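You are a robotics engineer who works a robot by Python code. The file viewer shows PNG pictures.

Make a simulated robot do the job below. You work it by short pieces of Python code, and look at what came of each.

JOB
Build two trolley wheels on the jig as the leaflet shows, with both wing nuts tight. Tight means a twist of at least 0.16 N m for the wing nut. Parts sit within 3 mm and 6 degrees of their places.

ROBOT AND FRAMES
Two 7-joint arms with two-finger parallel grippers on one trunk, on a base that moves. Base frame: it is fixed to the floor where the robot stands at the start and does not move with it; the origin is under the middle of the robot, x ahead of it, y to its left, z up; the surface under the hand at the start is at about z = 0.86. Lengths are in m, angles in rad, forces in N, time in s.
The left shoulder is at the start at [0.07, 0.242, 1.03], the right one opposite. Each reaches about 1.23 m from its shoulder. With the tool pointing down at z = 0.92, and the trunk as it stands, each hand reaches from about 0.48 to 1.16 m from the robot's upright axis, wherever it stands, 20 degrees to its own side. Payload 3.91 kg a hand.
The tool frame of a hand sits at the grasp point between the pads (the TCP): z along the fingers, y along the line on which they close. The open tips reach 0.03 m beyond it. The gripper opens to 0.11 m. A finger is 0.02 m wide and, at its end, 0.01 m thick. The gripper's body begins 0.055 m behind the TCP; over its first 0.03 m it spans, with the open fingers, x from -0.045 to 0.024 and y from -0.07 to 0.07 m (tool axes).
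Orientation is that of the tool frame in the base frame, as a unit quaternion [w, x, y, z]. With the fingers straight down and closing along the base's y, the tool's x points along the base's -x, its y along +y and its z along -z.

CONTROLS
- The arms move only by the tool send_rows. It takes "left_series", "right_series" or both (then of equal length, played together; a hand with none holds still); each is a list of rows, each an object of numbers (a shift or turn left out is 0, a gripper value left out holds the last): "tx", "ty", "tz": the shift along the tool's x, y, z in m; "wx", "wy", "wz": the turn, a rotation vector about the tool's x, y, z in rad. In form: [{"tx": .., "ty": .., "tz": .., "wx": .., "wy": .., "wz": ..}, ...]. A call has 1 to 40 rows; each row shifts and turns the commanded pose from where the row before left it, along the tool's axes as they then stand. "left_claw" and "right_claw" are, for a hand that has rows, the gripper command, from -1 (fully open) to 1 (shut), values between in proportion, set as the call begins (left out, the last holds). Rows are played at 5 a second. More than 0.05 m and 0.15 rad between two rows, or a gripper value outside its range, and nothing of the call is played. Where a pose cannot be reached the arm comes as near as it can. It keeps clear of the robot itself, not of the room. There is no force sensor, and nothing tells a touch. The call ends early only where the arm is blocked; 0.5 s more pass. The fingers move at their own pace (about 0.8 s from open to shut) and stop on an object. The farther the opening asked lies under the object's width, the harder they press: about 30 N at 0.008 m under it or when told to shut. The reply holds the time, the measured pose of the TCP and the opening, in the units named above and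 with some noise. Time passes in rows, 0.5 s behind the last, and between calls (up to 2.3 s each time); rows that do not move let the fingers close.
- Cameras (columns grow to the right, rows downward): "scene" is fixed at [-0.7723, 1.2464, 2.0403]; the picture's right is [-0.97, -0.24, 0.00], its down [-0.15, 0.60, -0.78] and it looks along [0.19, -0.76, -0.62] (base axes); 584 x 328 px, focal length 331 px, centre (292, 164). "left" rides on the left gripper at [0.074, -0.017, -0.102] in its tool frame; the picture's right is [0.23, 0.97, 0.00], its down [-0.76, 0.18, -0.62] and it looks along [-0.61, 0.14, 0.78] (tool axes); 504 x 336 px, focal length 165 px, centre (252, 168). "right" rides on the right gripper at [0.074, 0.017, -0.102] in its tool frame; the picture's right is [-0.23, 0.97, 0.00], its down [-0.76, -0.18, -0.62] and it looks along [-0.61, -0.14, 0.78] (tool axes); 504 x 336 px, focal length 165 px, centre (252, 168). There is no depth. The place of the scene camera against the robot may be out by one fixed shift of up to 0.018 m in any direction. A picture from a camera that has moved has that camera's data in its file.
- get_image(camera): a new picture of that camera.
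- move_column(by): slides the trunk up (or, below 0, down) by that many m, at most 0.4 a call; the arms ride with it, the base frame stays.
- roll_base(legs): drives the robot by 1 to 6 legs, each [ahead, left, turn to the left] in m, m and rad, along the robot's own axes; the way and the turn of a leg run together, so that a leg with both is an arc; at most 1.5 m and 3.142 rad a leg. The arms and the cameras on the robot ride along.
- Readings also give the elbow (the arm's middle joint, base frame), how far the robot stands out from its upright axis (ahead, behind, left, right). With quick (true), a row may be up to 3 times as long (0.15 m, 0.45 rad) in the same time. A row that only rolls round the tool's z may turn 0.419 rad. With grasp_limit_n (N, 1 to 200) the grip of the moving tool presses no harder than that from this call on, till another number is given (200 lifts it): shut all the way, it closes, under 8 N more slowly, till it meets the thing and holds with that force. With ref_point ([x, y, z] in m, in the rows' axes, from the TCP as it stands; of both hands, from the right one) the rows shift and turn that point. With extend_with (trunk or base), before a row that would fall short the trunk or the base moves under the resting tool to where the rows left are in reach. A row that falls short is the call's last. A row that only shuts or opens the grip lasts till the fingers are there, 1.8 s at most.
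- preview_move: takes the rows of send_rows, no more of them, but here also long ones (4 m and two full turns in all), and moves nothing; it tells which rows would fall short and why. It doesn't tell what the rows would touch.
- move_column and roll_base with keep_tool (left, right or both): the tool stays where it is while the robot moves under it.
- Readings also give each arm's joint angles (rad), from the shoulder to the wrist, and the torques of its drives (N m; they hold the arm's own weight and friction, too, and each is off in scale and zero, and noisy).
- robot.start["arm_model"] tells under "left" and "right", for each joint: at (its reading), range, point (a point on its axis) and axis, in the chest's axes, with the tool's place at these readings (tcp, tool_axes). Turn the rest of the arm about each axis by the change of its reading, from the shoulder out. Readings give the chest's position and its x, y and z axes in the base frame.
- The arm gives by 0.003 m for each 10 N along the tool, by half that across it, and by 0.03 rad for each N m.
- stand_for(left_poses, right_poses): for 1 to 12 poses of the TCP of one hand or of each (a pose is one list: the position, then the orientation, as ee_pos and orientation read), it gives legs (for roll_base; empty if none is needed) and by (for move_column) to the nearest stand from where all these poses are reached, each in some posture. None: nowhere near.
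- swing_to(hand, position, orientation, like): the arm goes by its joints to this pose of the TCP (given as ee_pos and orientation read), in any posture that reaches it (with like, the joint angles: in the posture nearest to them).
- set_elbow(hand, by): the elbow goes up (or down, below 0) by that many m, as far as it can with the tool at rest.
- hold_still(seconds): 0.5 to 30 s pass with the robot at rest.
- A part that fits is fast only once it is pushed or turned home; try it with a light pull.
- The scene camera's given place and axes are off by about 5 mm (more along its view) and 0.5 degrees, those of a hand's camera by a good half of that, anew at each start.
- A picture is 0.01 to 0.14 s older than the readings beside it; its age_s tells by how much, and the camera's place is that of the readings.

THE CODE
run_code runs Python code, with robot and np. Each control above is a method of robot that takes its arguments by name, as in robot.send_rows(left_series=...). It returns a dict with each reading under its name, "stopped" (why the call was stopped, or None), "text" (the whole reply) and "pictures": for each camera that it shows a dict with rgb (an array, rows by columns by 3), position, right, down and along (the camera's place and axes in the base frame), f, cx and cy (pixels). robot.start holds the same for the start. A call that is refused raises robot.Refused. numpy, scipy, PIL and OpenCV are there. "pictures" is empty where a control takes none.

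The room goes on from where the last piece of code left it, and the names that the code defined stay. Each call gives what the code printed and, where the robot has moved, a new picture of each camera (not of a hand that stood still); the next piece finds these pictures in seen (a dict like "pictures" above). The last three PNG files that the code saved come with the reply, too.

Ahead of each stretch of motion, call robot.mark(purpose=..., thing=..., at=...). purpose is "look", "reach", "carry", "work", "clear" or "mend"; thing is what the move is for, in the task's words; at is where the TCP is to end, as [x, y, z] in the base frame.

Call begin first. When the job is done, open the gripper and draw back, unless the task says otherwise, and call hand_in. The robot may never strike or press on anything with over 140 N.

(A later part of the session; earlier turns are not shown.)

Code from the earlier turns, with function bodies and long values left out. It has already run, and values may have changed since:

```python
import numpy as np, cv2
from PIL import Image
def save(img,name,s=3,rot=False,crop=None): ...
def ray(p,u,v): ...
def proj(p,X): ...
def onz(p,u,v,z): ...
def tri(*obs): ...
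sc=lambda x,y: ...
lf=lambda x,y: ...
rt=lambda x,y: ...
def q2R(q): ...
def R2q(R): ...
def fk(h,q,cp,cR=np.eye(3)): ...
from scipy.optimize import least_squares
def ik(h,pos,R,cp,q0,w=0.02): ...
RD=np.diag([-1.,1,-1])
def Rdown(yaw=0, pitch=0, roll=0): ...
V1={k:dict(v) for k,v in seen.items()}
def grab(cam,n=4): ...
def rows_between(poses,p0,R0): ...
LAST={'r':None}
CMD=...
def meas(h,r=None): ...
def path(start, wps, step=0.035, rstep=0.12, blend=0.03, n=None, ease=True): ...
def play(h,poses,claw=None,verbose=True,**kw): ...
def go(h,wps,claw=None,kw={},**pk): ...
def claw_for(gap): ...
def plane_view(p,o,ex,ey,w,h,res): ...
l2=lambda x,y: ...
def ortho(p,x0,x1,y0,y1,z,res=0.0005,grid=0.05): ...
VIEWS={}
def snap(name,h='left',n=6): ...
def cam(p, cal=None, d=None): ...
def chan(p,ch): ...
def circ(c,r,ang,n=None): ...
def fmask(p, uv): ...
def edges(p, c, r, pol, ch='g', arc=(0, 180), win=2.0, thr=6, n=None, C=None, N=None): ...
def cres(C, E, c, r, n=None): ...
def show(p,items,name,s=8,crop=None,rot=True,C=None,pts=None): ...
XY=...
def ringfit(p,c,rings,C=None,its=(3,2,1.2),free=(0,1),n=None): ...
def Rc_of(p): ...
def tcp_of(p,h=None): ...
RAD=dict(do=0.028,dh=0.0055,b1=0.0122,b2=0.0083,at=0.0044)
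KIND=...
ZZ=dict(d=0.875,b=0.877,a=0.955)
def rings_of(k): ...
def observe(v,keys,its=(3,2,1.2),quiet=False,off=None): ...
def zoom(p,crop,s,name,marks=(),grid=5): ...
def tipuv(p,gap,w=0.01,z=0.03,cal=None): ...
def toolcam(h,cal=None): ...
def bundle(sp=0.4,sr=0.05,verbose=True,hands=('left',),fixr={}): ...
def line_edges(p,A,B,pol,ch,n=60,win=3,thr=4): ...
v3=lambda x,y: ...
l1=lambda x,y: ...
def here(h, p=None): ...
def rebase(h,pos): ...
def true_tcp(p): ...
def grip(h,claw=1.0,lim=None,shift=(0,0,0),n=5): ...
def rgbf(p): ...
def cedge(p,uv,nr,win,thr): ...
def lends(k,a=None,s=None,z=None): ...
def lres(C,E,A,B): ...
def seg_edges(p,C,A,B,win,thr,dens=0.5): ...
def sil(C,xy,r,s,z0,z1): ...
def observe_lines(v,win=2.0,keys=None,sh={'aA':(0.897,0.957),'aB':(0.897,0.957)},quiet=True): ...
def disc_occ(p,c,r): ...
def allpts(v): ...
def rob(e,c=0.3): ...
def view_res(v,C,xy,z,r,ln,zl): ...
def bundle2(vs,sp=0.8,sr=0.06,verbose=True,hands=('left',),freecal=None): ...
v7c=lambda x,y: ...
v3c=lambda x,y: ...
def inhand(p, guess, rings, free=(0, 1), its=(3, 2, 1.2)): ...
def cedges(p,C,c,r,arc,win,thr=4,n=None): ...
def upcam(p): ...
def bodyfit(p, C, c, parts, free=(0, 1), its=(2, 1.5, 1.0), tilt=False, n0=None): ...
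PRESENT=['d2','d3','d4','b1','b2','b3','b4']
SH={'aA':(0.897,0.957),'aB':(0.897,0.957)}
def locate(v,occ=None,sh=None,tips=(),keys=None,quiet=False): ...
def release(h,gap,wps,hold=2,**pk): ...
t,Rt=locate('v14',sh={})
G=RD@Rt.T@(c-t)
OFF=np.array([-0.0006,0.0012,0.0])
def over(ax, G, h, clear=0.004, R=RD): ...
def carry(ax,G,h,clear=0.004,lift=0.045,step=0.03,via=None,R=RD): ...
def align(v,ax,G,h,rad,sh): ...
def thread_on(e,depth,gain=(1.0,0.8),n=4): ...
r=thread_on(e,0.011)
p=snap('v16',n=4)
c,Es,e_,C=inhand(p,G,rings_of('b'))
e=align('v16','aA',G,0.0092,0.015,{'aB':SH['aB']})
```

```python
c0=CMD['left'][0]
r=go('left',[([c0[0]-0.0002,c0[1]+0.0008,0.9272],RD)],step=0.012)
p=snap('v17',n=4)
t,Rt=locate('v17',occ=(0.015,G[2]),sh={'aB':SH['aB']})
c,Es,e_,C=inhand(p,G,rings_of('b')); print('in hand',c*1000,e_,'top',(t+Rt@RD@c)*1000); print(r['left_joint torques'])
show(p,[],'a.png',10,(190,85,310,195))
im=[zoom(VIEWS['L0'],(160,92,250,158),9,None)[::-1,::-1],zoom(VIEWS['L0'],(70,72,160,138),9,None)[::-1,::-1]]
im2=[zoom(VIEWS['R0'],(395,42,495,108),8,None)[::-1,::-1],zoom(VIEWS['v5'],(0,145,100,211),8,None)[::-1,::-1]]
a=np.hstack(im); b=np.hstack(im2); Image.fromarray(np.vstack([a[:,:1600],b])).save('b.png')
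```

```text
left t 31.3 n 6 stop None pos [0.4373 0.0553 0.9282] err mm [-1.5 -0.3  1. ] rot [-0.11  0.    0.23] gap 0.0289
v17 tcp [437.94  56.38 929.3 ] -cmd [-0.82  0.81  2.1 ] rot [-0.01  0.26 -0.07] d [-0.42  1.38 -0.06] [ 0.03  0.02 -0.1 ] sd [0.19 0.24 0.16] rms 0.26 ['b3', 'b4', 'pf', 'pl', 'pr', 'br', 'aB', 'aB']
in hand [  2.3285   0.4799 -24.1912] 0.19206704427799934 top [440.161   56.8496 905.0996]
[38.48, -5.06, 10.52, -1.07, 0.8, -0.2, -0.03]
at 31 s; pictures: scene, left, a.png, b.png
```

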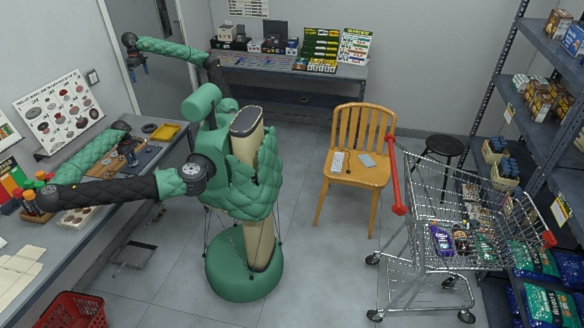

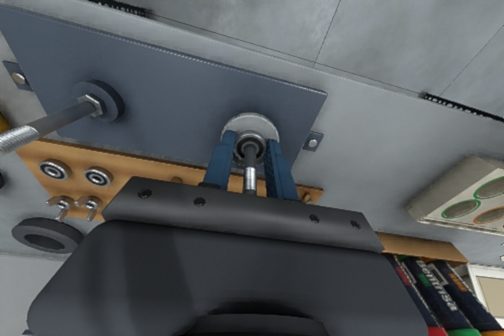

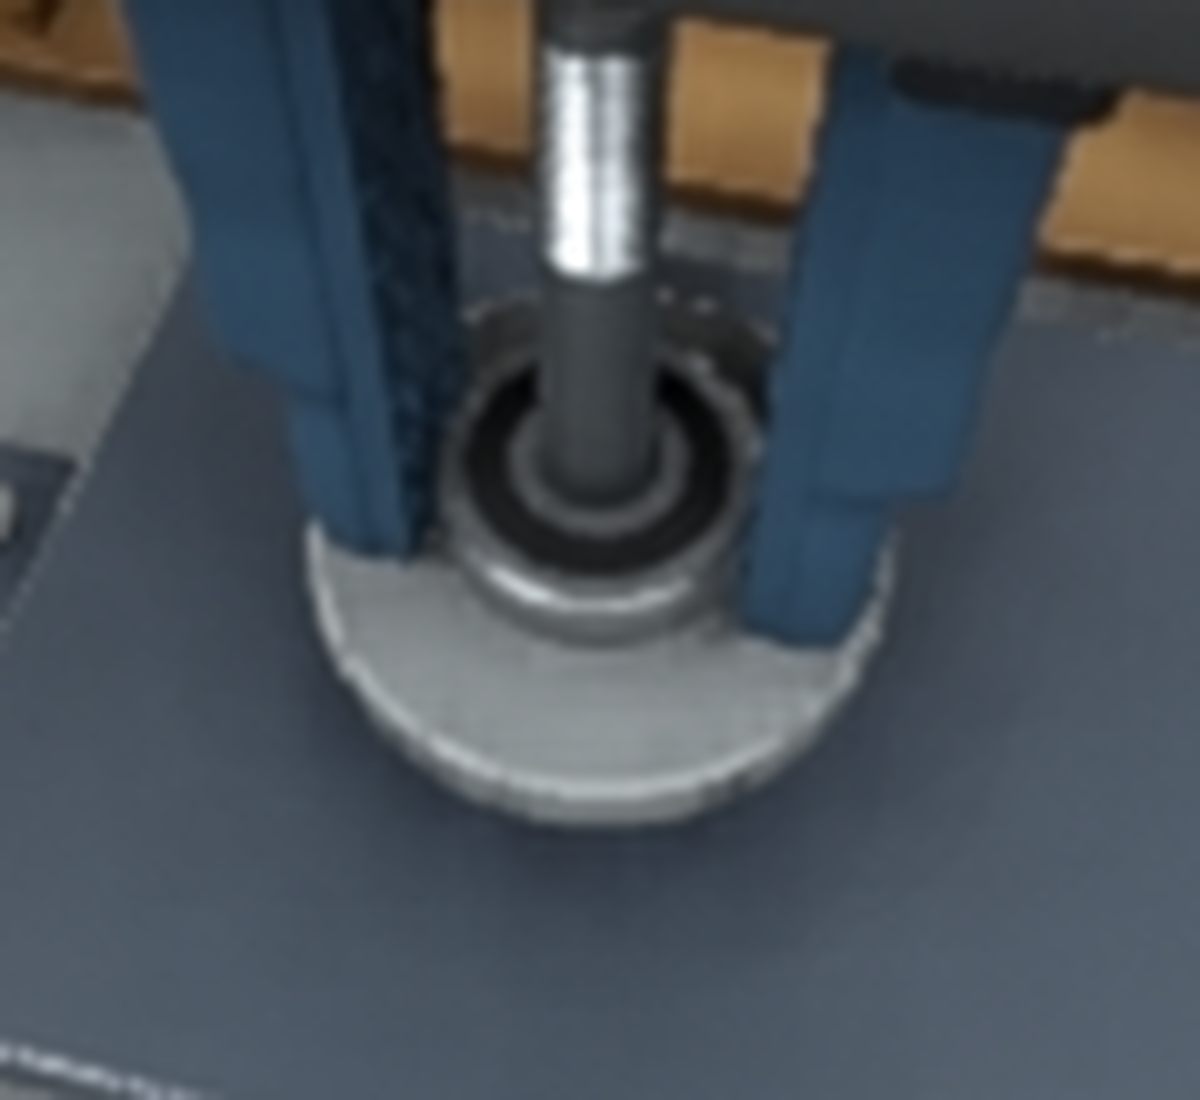

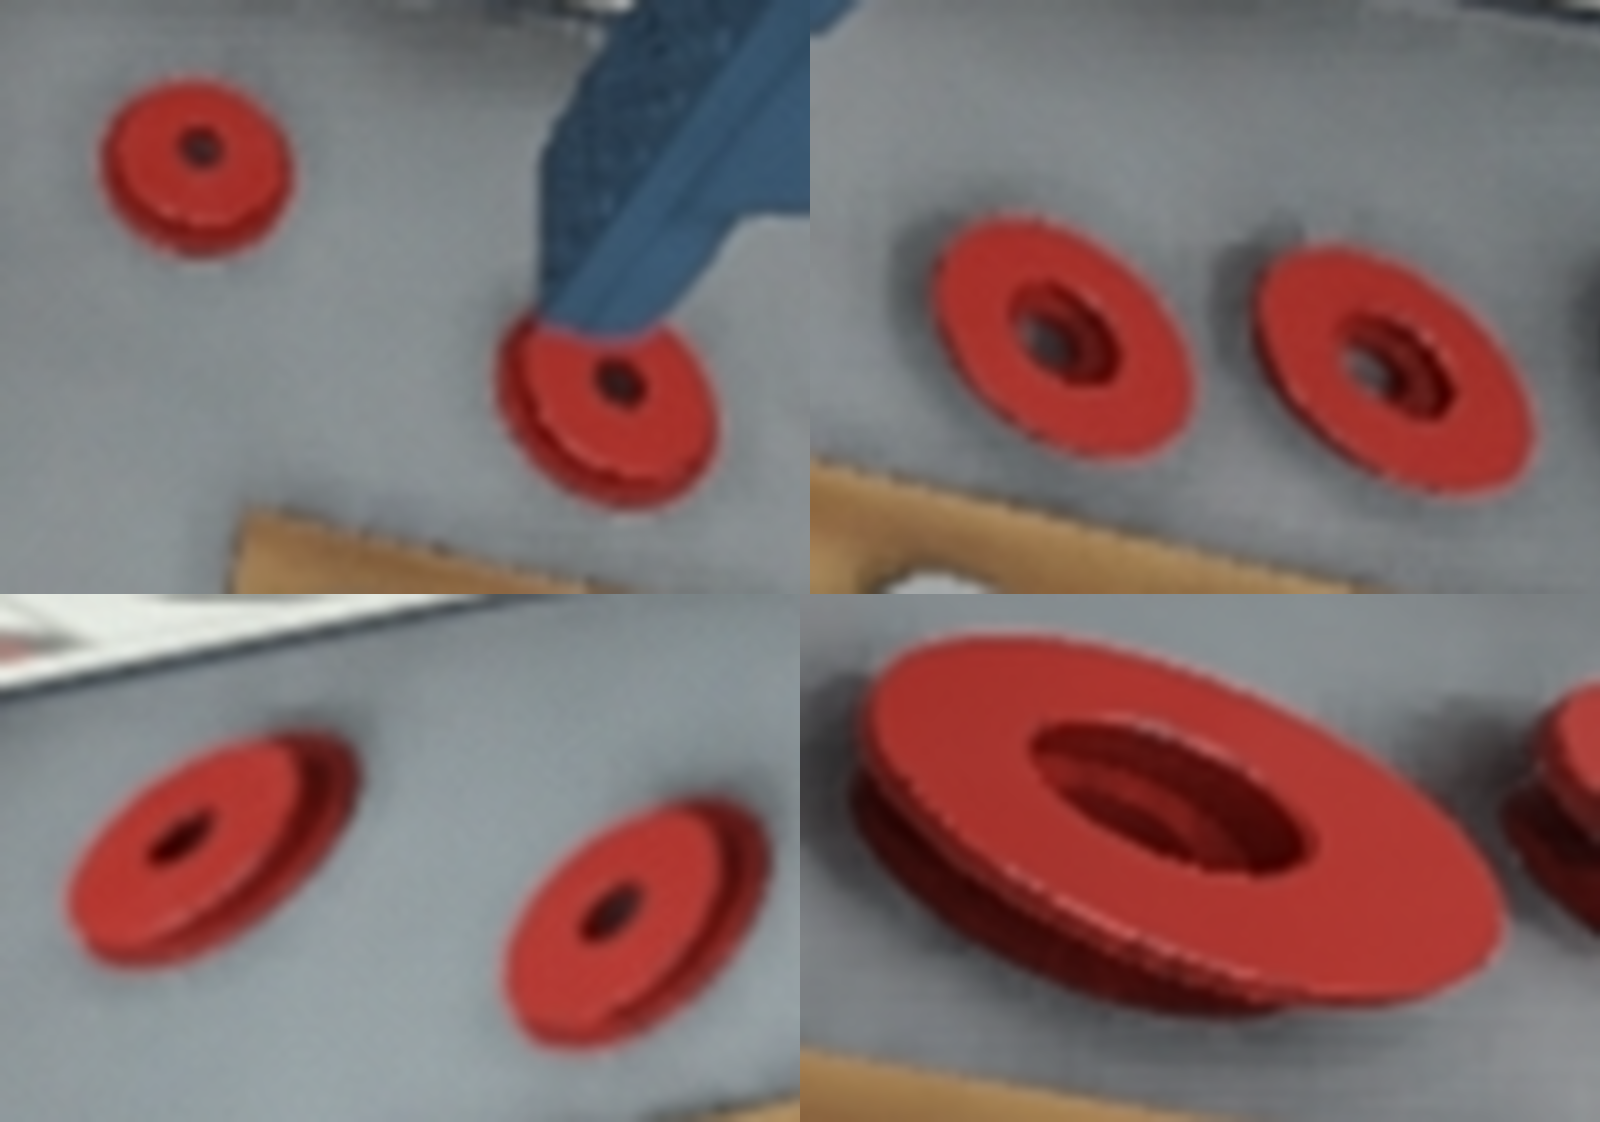

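```python
def multifit(views,cs,parts,x0,its=(3,2,1.2),fix=()):
    # cs: dict of centres (xy); parts: list of (radius key, height key, arc); x0: dict of values
    x=dict(x0); cs={k:np.array(v,float) for k,v in cs.items()}
    keys=[k for k in x if k not in fix]
    for w in its:
        ob=[]
        for v,ks in views.items():
            p=VIEWS[v]; C=cam(p)
            for k in ks:
                for r,z,arc in parts:
                    E=cedges(p,C,np.r_[cs[k],x[z]],x[r],arc,w)
                    if len(E)>4: ob.append((v,C,k,r,z,E))
        def un(a):
            y=dict(x); y.update(zip(keys,a[:len(keys)]/1000)); return y,{k:a[len(keys)+2*i:len(keys)+2*i+2]/1000 for i,k in enumerate(cs)}
        def f(a):
            y,c=un(a); return np.concatenate([cres(C,E,np.r_[c[k],y[z]],y[r]) for v,C,k,r,z,E in ob])
        s=least_squares(f,np.r_[[x[k] for k in keys],np.ravel(list(cs.values()))]*1000,loss='cauchy',f_scale=0.3); x,cs=un(s.x)
    print({k:round(float(v),4) for k,v in x.items()},{k:v.round(4) for k,v in cs.items()},'med',np.median(abs(s.fun)))
    return x,cs,ob
x,cs,ob=multifit({'L0':['u1','u2'],'L1':['u2'],'v4':['u1','u2'],'v5':['u1'],'v6':['u1'],'v13':['u1']},{'u1':(0.720,-0.048),'u2':(0.733,-0.142)},[('rf','zt',(0,90)),('rp','zt',(0,180))],dict(rf=0.035,rp=0.0153,zt=0.876),its=(4,3,2,1.2))
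XY.update({k:tuple(v) for k,v in cs.items()}); HUB=x
its=[((*XY['u1'],x['zt']),x['rf']),((*XY['u1'],x['zt']-0.003),x['rf']),((*XY['u1'],x['zt']),x['rp']),((*XY['u1'],0.859),0.030),((*XY['u1'],x['zt']-0.008),x['rp']),((*XY['u1'],x['zt']-0.008),0.0083)]
show(VIEWS['v5'],its,'a.png',12,(0,145,110,215))
show(VIEWS['v13'],its,'b.png',12,(0,105,110,190))
x,cs,ob=multifit({'L0':['h1','h2'],'L1':['h1'],'R0':['h1','h2'],'R1':['h1','h2']},{'h1':(0.782,0.216),'h2':(0.731,0.077)},[('rb','zt',(0,60)),('rh','zt',(0,180))],dict(rb=0.029,rh=0.008,zt=0.876),its=(4,3,2,1.2),fix=('zt',))
x,cs,ob=multifit({'L0':['h1','h2'],'L1':['h1']},{'h1':(0.782,0.216),'h2':(0.731,0.077)},[('rb','zt',(0,60)),('rh','zt',(0,180))],dict(rb=0.029,rh=0.008,zt=HUB['zt']),its=(4,3,2,1.2),fix=('zt',))
XY.update({k:tuple(v) for k,v in cs.items()})
```

```text
{'rf': 0.0346, 'rp': 0.0151, 'zt': 0.8726} {'u1': array([ 0.721 , -0.0538]), 'u2': array([ 0.7333, -0.1464])} med 0.16607578888450633
{'rb': 0.0273, 'rh': 0.0076, 'zt': 0.876} {'h1': array([0.7835, 0.2147]), 'h2': array([0.7363, 0.0844])} med 0.25447709853160266
{'rb': 0.027, 'rh': 0.0077, 'zt': 0.8726} {'h1': array([0.7861, 0.2146]), 'h2': array([0.7325, 0.074 ])} med 0.09288967762202766
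at 31 s; pictures: a.png, b.png
```

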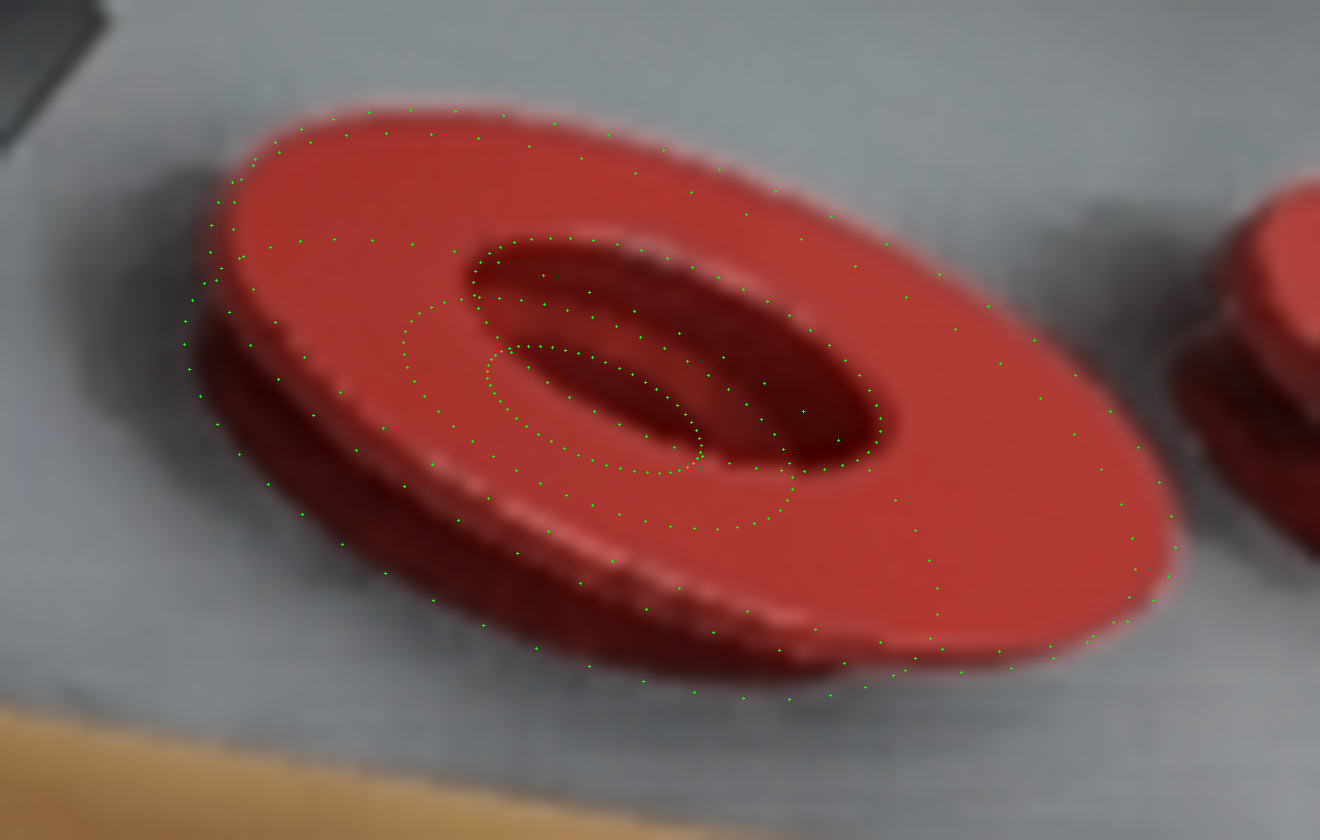

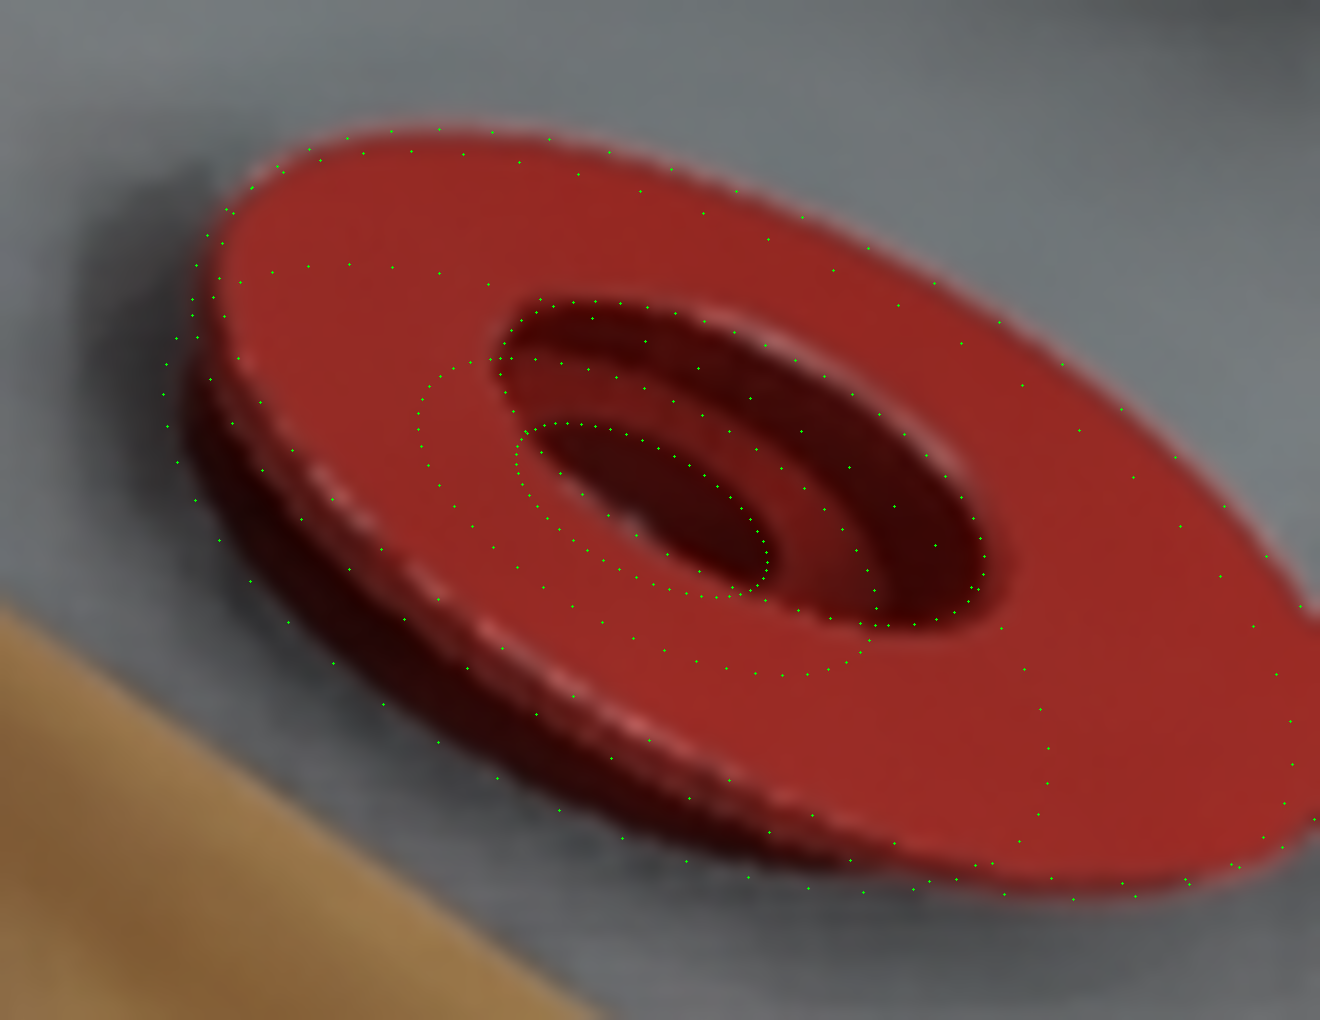

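```python
a=zoom(VIEWS['L2'],(380,25,420,65),15,None); b=zoom(VIEWS['L0'],(205,150,245,190),15,None); c=zoom(VIEWS['L2'],(130,0,170,40),15,None)
d=zoom(VIEWS['L0'],(10,110,50,150),15,None); e=zoom(VIEWS['L1'],(35,150,75,190),15,None); f=zoom(VIEWS['R1'],(295,155,335,195),15,None)
Image.fromarray(np.vstack([np.hstack([a,b,c]),np.hstack([d,e,f])])).save('a.png')
S3,_=grab('scene',8); save(S3['rgb'],'b.png',12,crop=(85,105,185,185))
save(V1['scene']['rgb'],'c.png',16,crop=(110,25,165,85))
```

```text
at 31 s; pictures: a.png, b.png, c.png
```

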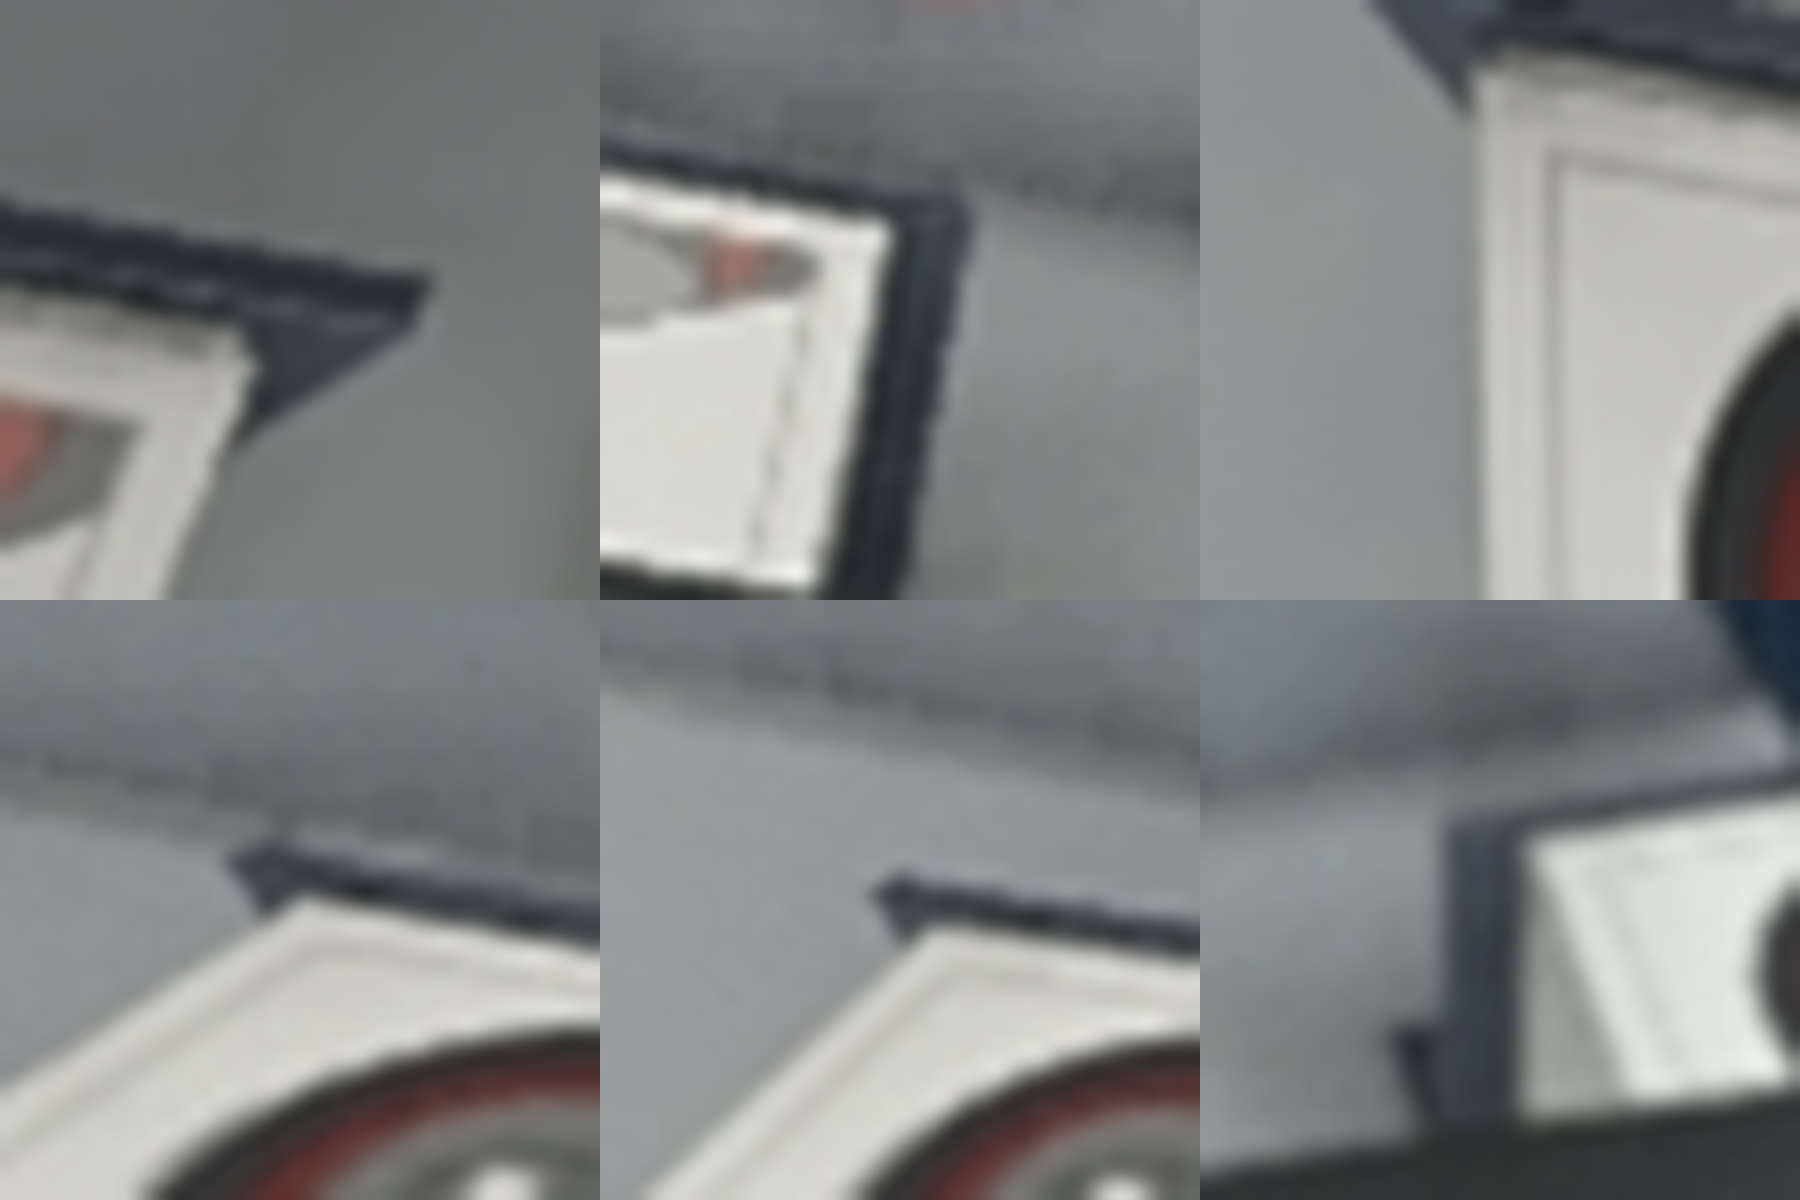

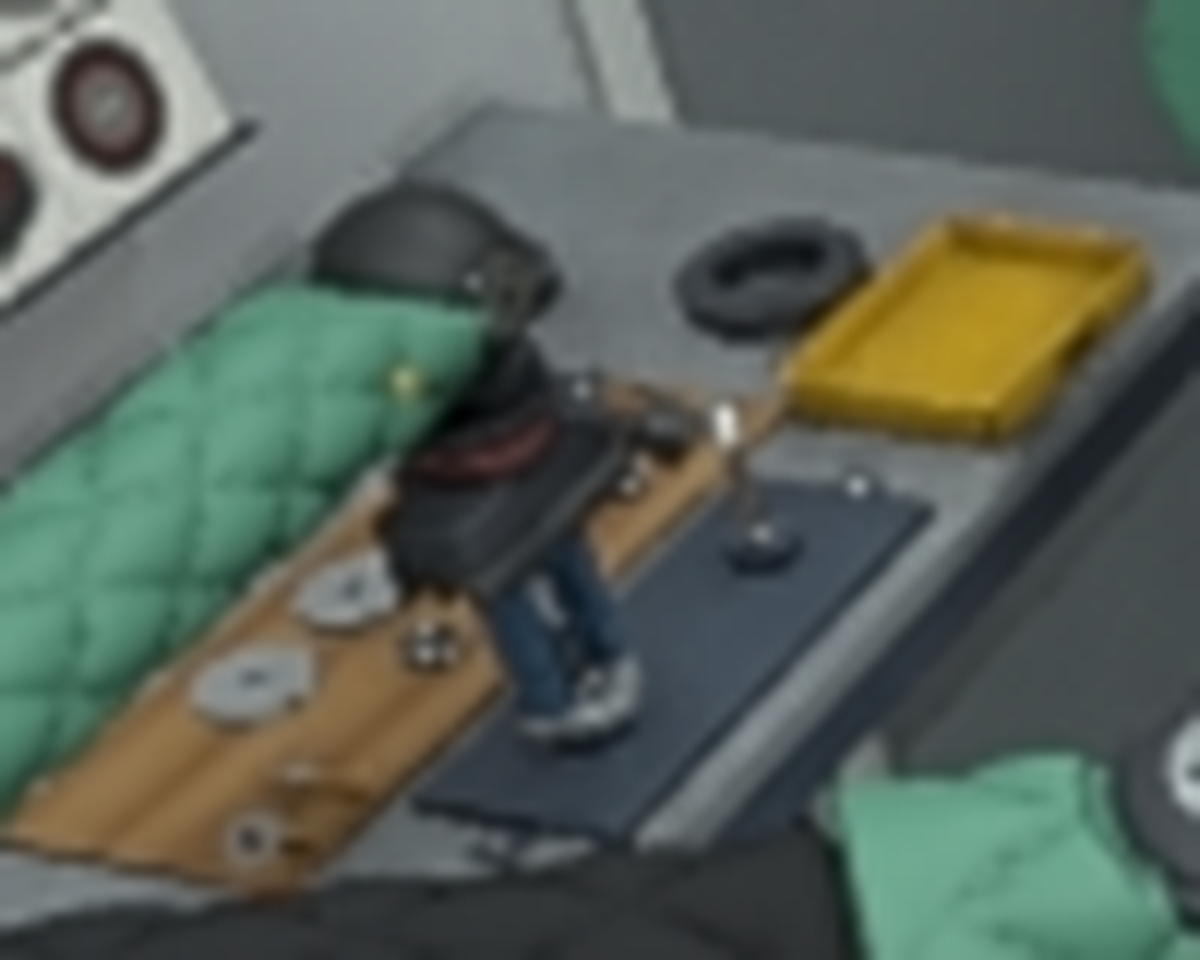

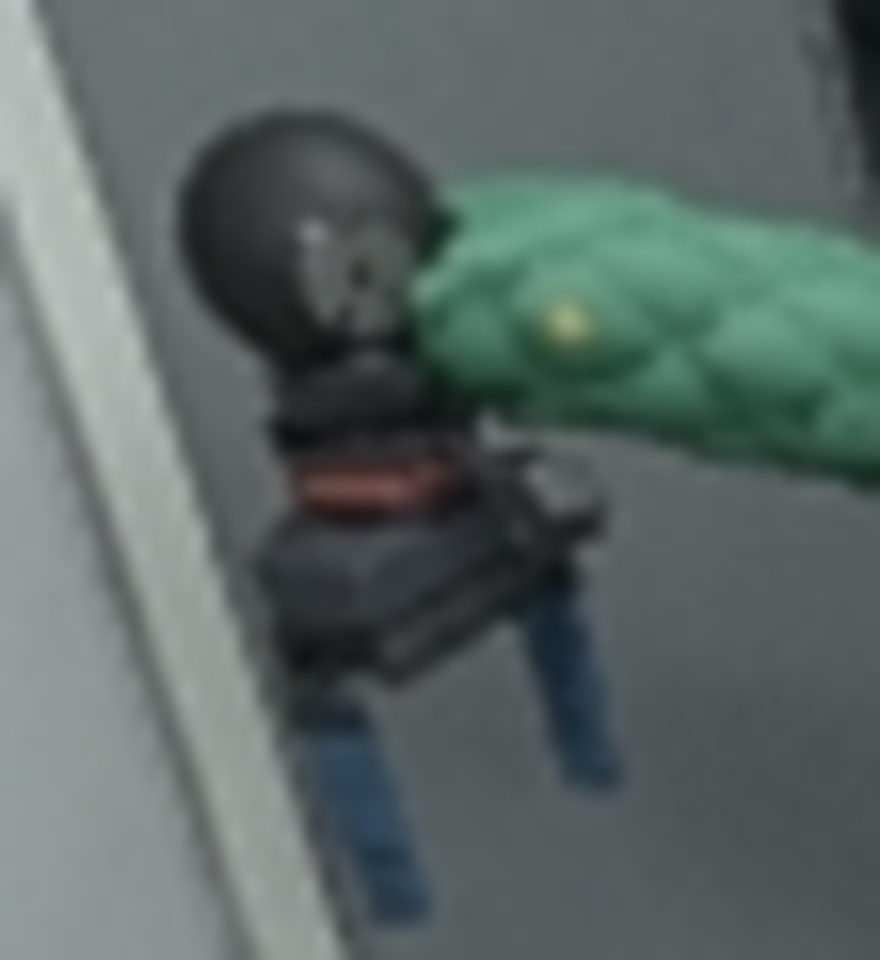

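```python
cV=lambda v:cam(VIEWS[v])
print('left top corner',tri((cV('L2'),380+418/15,25+325/15),(cV('L0'),205+372/15,150+215/15)))
print('left low corner',tri((cV('L2'),380+438/15,25+277/15),(cV('L0'),205+368/15,150+197/15)))
print('right corner',tri((cV('L0'),10+225/15,110+258/15),(cV('L1'),35+268/15,150+292/15),(cV('R1'),295+245/15,155+232/15)))
def tcp_for_tip(tip,R): return np.array(tip,float)-0.03*R[:,2]
R20=Rdown(0,20)
tg=tcp_for_tip([XY['h2'][0]+0.003,XY['h2'][1],0.8660],R20); print(tg)
c0=CMD['left'][0]
wps=[(c0+[0,0,0.018],RD),([0.50,0.06,0.955],RD),(tg+[-0.02,0,0.045],R20),(tg,R20)]
ps=path(CMD['left'],wps,step=0.035); print(len(ps)); print(robot.preview_move(left_series=rows_between(ps,*CMD['left']))['text'])
q,e=ik('left',tg,R20,np.array([-0.113,0,1.03]),np.array(LAST['r']['left_joint angles'])); print(q,fk('left',q,np.array([-0.113,0,1.03]))[2][[3,5]])
```

```text
left top corner (array([0.7747, 0.2325, 1.0022]), [array([ 1.4, -0.9]), array([-0.5,  0.5])])
left low corner (array([0.7732, 0.2315, 0.9989]), [array([ 1. , -0.7]), array([-0.3,  0.4])])
right corner (array([ 0.775 , -0.2108,  1.0004]), [array([-0.2,  0.1]), array([0. , 0.4]), array([-0.2, -0.5])])
[0.7252 0.074  0.8942]
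11
every row is in reach
[ 1.6973  0.5847 -1.6729  1.7275 -1.7852  1.3841 -1.9694] [[0.416  0.5105 1.0907]
 [0.6603 0.074  1.0727]]
at 31 s; pictures: scene
```

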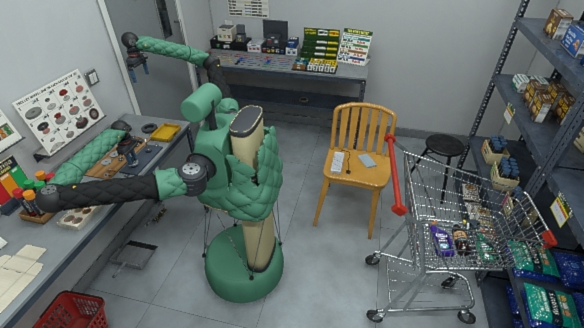

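```python
robot.mark(purpose="clear",thing="first bearing",at=[0.50,0.06,0.955])
r=release('left',0.076,[(c0+[0,0,0.018],RD),([0.49,0.06,0.957],Rdown(0,3))],step=0.03,blend=0.015,hold=1)
p=snap('v18',n=4)
robot.mark(purpose="reach",thing="lower hub half",at=tg.round(4).tolist())
r=go('left',[(tg+[-0.03,0,0.05],R20),(tg+[0.0005,-0.0005,0],R20)],step=0.035,blend=0.03)
p=snap('v19',n=6)
t,Rt=locate('v19',sh={})
C=cam(p); HL=[(0.0272,0,(0,60)),(0.008,0,(0,180))]
c,n,Es,e=bodyfit(p,C,[*XY['h2'],HUB['zt']],HL,its=(4,3,1.5)); print('hub',c*1000,e,'tip',(t+0.03*Rt[:,2])*1000)
show(p,[(c,0.0272),(c,0.008),(c-[0,0,0.011],0.035),(c-[0,0,0.014],0.035)],'a.png',10,(180,90,320,195))
t,Rt=locate('v18',sh={'aB':SH['aB']}); 
c,Es,e=ringfit(VIEWS['v18'],[*XY['aA'],0.905],rings_of('b'),free=(0,1,2)); print('bearing top',c*1000,e)
show(VIEWS['v18'],[(c,0.015)],'b.png',8,(190,0,320,130))
```

```text
left t 33.4 n 5 stop None pos [0.4894 0.0614 0.9551] err mm [-0.6  1.4 -1.9] rot [0.11 0.25 0.12] gap 0.0762
left t 35.7 n 9 stop None pos [0.7244 0.0733 0.8911] err mm [-1.3 -0.2 -3.1] rot [0.11 0.3  0.02] gap 0.0762
v19 tcp [722.82  74.3  892.42] -cmd [-2.87  0.81 -1.77] rot [ 0.28  0.56 -0.03] d [-1.51  0.   -0.51] [ 0.02  0.01 -0.04] sd [0.64 1.   1.15] rms 0.23 ['bf']
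hub [733.5869  76.8376 872.6453] 0.21312999084319473 tip [732.8083  74.428  864.1301]
v18 tcp [489.61  61.11 955.99] -cmd [-0.39  1.11 -1.01] rot [ 0.07  0.57 -0.09] d [-0.17  0.61 -0.16] [-0.03 -0.02  0.  ] sd [0.15 0.21 0.17] rms 0.25 ['d2', 'b2', 'b3', 'b4', 'pf', 'pl', 'pr', 'br', 'aB', 'aB']
bearing top [439.6017  56.6855 905.8963] 0.22776083274747097
at 36 s; pictures: scene, left, a.png, b.png
```

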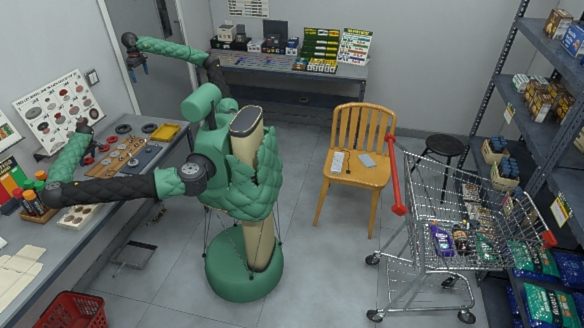

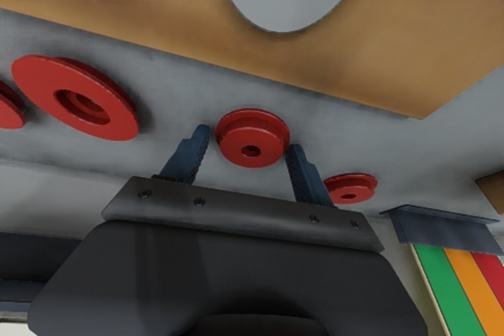

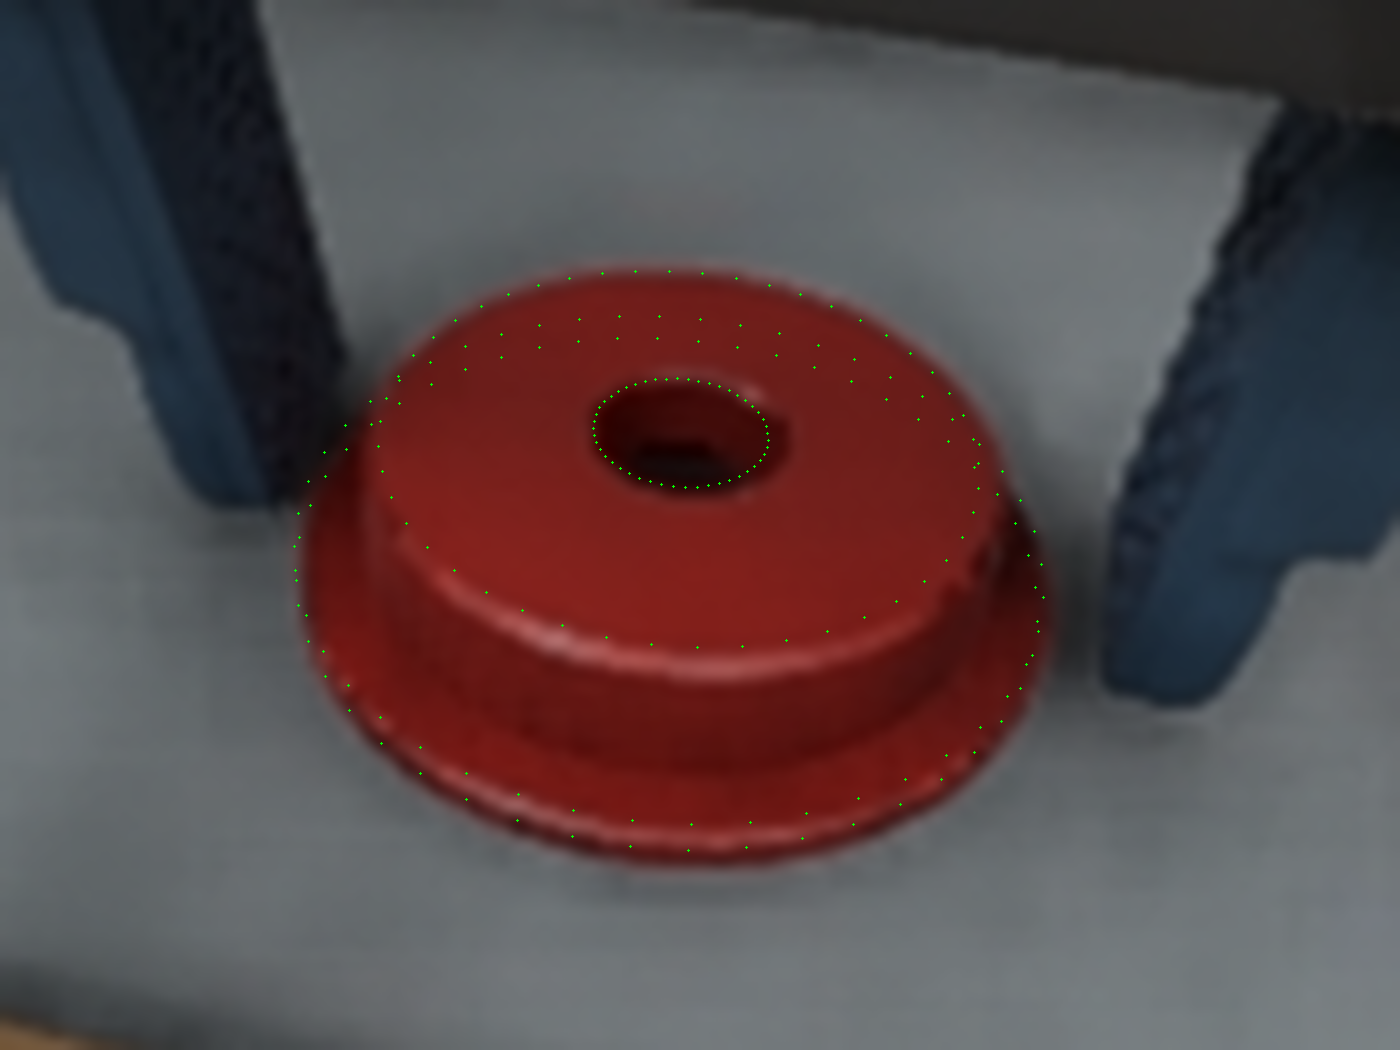

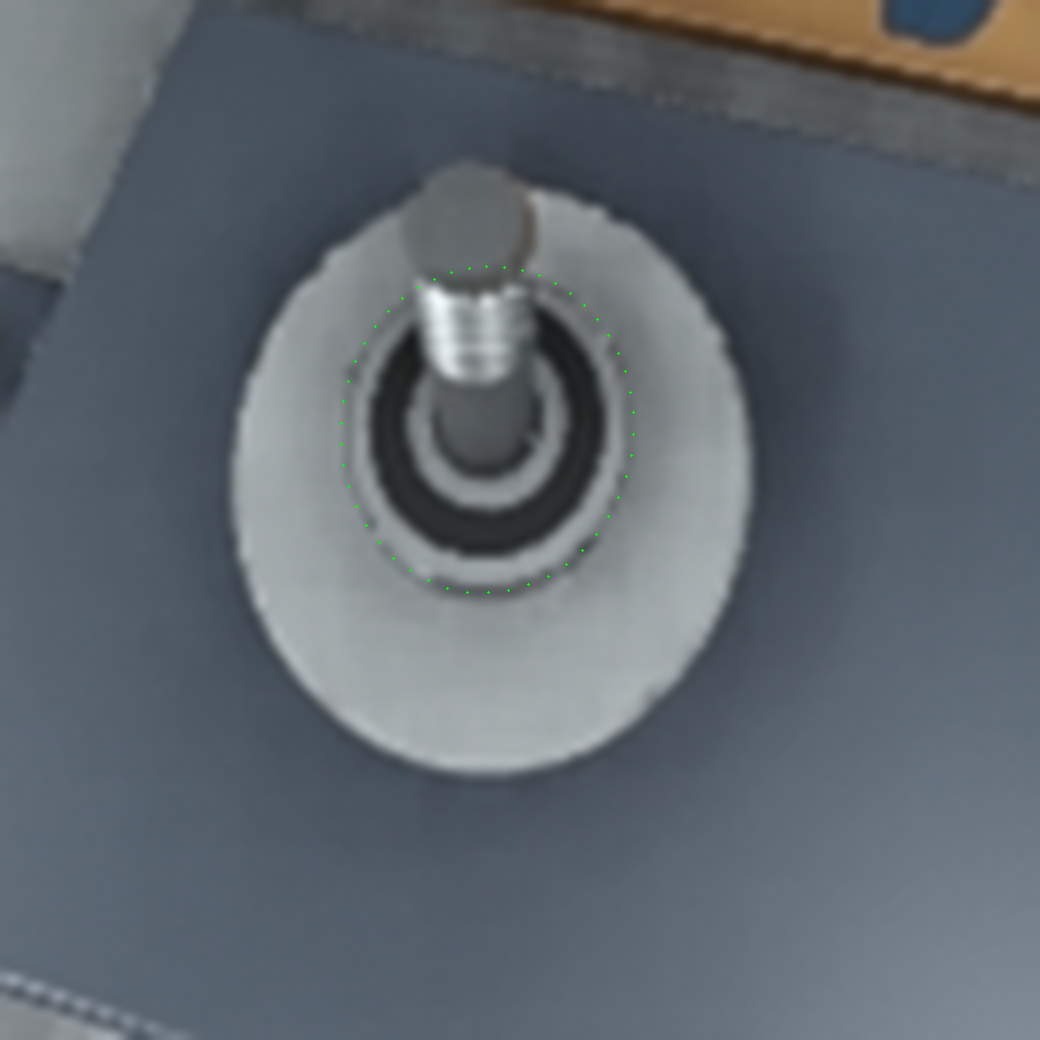

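```python
KIND['u']=[('uf',1,'r',(0,90)),('up',-1,'R',(0,180))]; RAD['uf']=HUB['rf']; RAD['up']=HUB['rp']; ZZ['u']=HUB['zt']
def rings_of(k): return [dict(r=RAD[a],pol=b,ch=c,arc=d,win=(1.6 if k[0]=='b' else 9)) for a,b,c,d in KIND[k[0]]]
for v in('v4','v5','v6','v13','v14'): observe(v,['u1','u2'])
PRESENT+=['u1','u2']
t,Rt=locate('v19',sh={})
x,cs,ob=multifit({'v19':['h2']},{'h2':(0.7325,0.076)},[('rb','zt',(0,70)),('rh','zt',(0,180)),('rf','z0',(110,180))],dict(rb=0.0285,rh=0.0083,rf=0.0346,zt=HUB['zt'],z0=0.8585),its=(3,2,1.2),fix=('zt','rf'))
c=np.r_[cs['h2'],x['zt']]; p=VIEWS['v19']; HL=x
show(p,[(c,x['rb']),(c,x['rh']),(np.r_[c[:2],x['z0']],x['rf']),(np.r_[c[:2],x['z0']+0.0028],0.029)],'a.png',10,(180,90,320,195),pts=np.concatenate([o[-1] for o in ob]))
print('tip',(t+0.03*Rt[:,2])*1000)
```

```text
v4 u1 [ 0.7213 -0.0541  0.8726] [67, 70] 0.219
v4 u2 [ 0.7336 -0.1468  0.8726] [37, 52] 0.205
v5 u1 [ 0.7212 -0.0539  0.8726] [88, 85] 0.322
v6 u1 [ 0.7209 -0.054   0.8726] [87, 84] 0.313
v13 u1 [ 0.7212 -0.0538  0.8726] [85, 94] 0.287
v14 u1 [ 0.7211 -0.0538  0.8726] [85, 94] 0.291
v19 tcp [723.2   72.39 891.72] -cmd [-2.5  -1.09 -2.47] rot [ 0.34  0.58 -0.01] d [-1.11 -2.02 -1.19] [ 0.09  0.03 -0.02] sd [0.13 0.34 0.1 ] rms 0.27 ['u1', 'bf', 'bl']
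{'rb': 0.028, 'rh': 0.0085, 'rf': 0.0346, 'zt': 0.8726, 'z0': 0.8574} {'h2': array([0.7324, 0.074 ])} med 0.08595587916240463
tip [733.1742  72.5598 863.4287]
at 36 s; pictures: a.png
```

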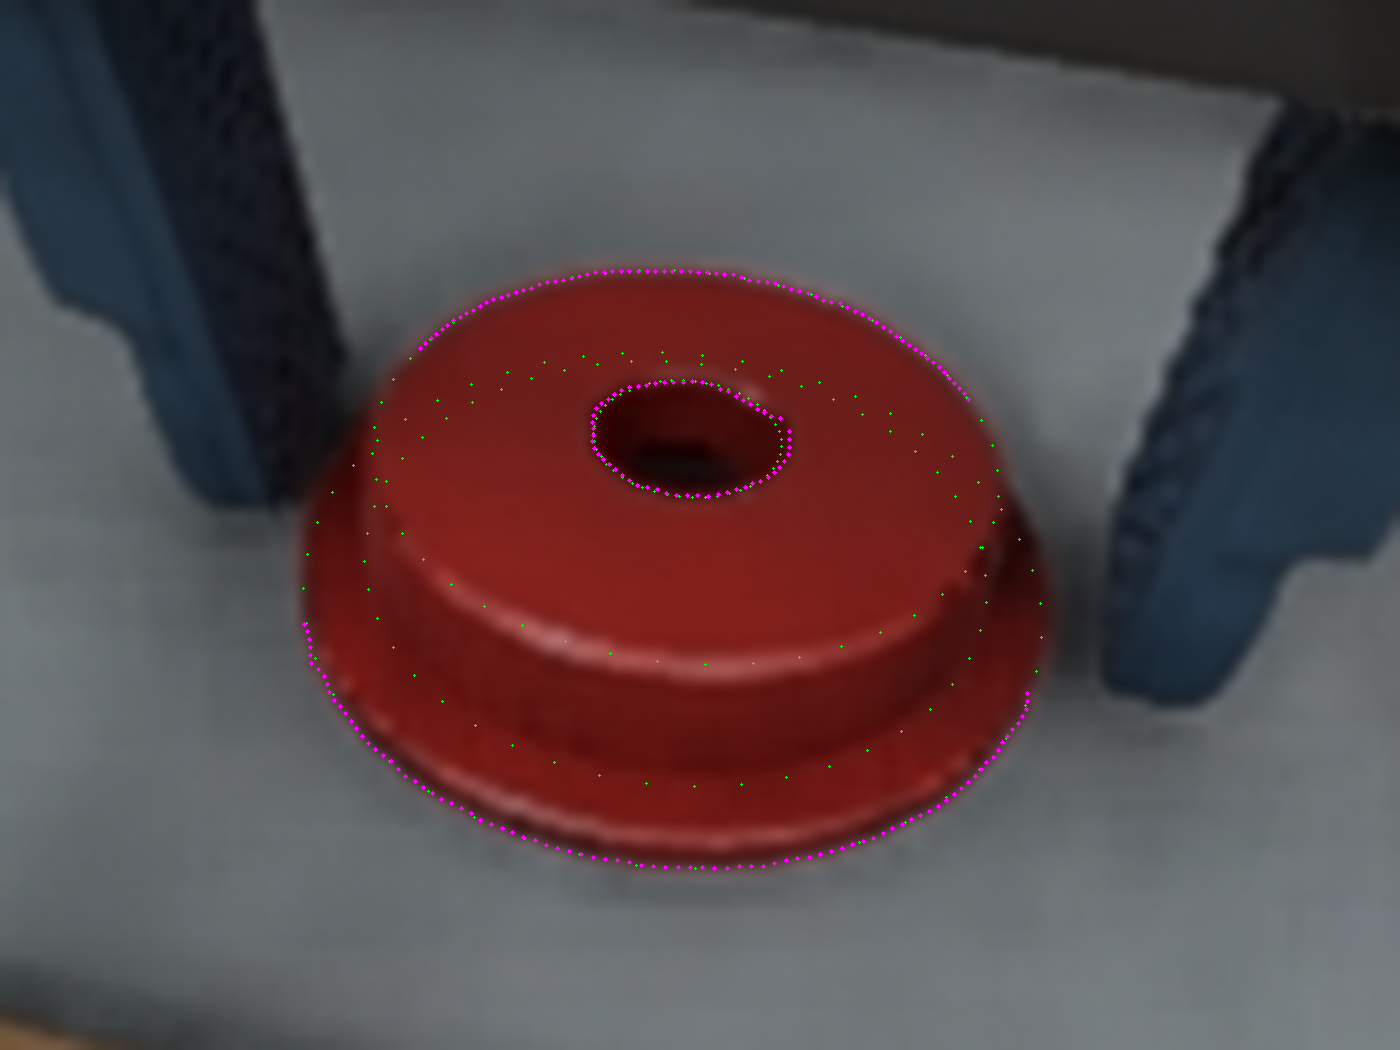

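```python
r=play('left',[(CMD['left'][0]+[0.001,0.0005,0.0022],R20)])
p=snap('v20',n=3); t,Rt=locate('v20',sh={}); tip=t+0.03*Rt[:,2]; print('tip',tip*1000)
if tip[2]>0.8648:
    r=grip('left',1.0,25,n=3)
    p=snap('v21',n=6); t,Rt=locate('v21',sh={})
    HLP=[(0.028,0,(0,70)),(0.0085,0,(0,180)),(0.0346,-0.0152,(110,180))]
    c,n,Es,e=bodyfit(p,cam(p),[0.7324,0.074,HUB['zt']],HLP,its=(3,2,1.2)); G=RD@Rt.T@(c-t); print('hub',c*1000,e,'G',G*1000,'tip',(t+0.03*Rt[:,2])*1000)
    print(bodyfit(p,cam(p),c,HLP,tilt=True)[:2])
    show(p,[(c,0.028),(c,0.0085),(c-[0,0,0.0152],0.0346)],'a.png',10,(180,90,320,195))
```

```text
left t 36.4 n 1 stop None pos [0.7276 0.0733 0.8948] err mm [ 0.9 -0.7 -1.6] rot [0.11 0.3  0.02] gap 0.0762
v20 tcp [725.61  73.27 893.58] -cmd [-1.08 -0.71 -2.81] rot [ 0.27  0.62 -0.06] d [-2.06  0.45 -1.54] [0.13 0.01 0.02] sd [0.13 0.35 0.1 ] rms 0.29 ['u1', 'bf', 'bl']
tip [735.5678  73.3951 865.2784]
left t 37.7 n 3 stop None pos [0.7273 0.0733 0.8961] err mm [ 0.6 -0.7 -0.3] rot [-0.13 -0.04  0.09] gap 0.0565
v21 tcp [724.79  73.22 895.34] -cmd [-1.9  -0.76 -1.05] rot [ 0.01  0.12 -0.14] d [-0.72 -0.64 -1.2 ] [0.06 0.01 0.  ] sd [0.13 0.31 0.1 ] rms 0.26 ['u1', 'bf', 'bl']
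hub [733.4579  73.7302 872.6453] 0.12992730559665433 G [  0.4337   0.5276 -24.2892] tip [734.9904  73.1998 867.1272]
(array([0.7335, 0.0737, 0.8726]), array([ 0.01  , -0.0018,  0.9999]))
at 38 s; pictures: scene, left, a.png
```

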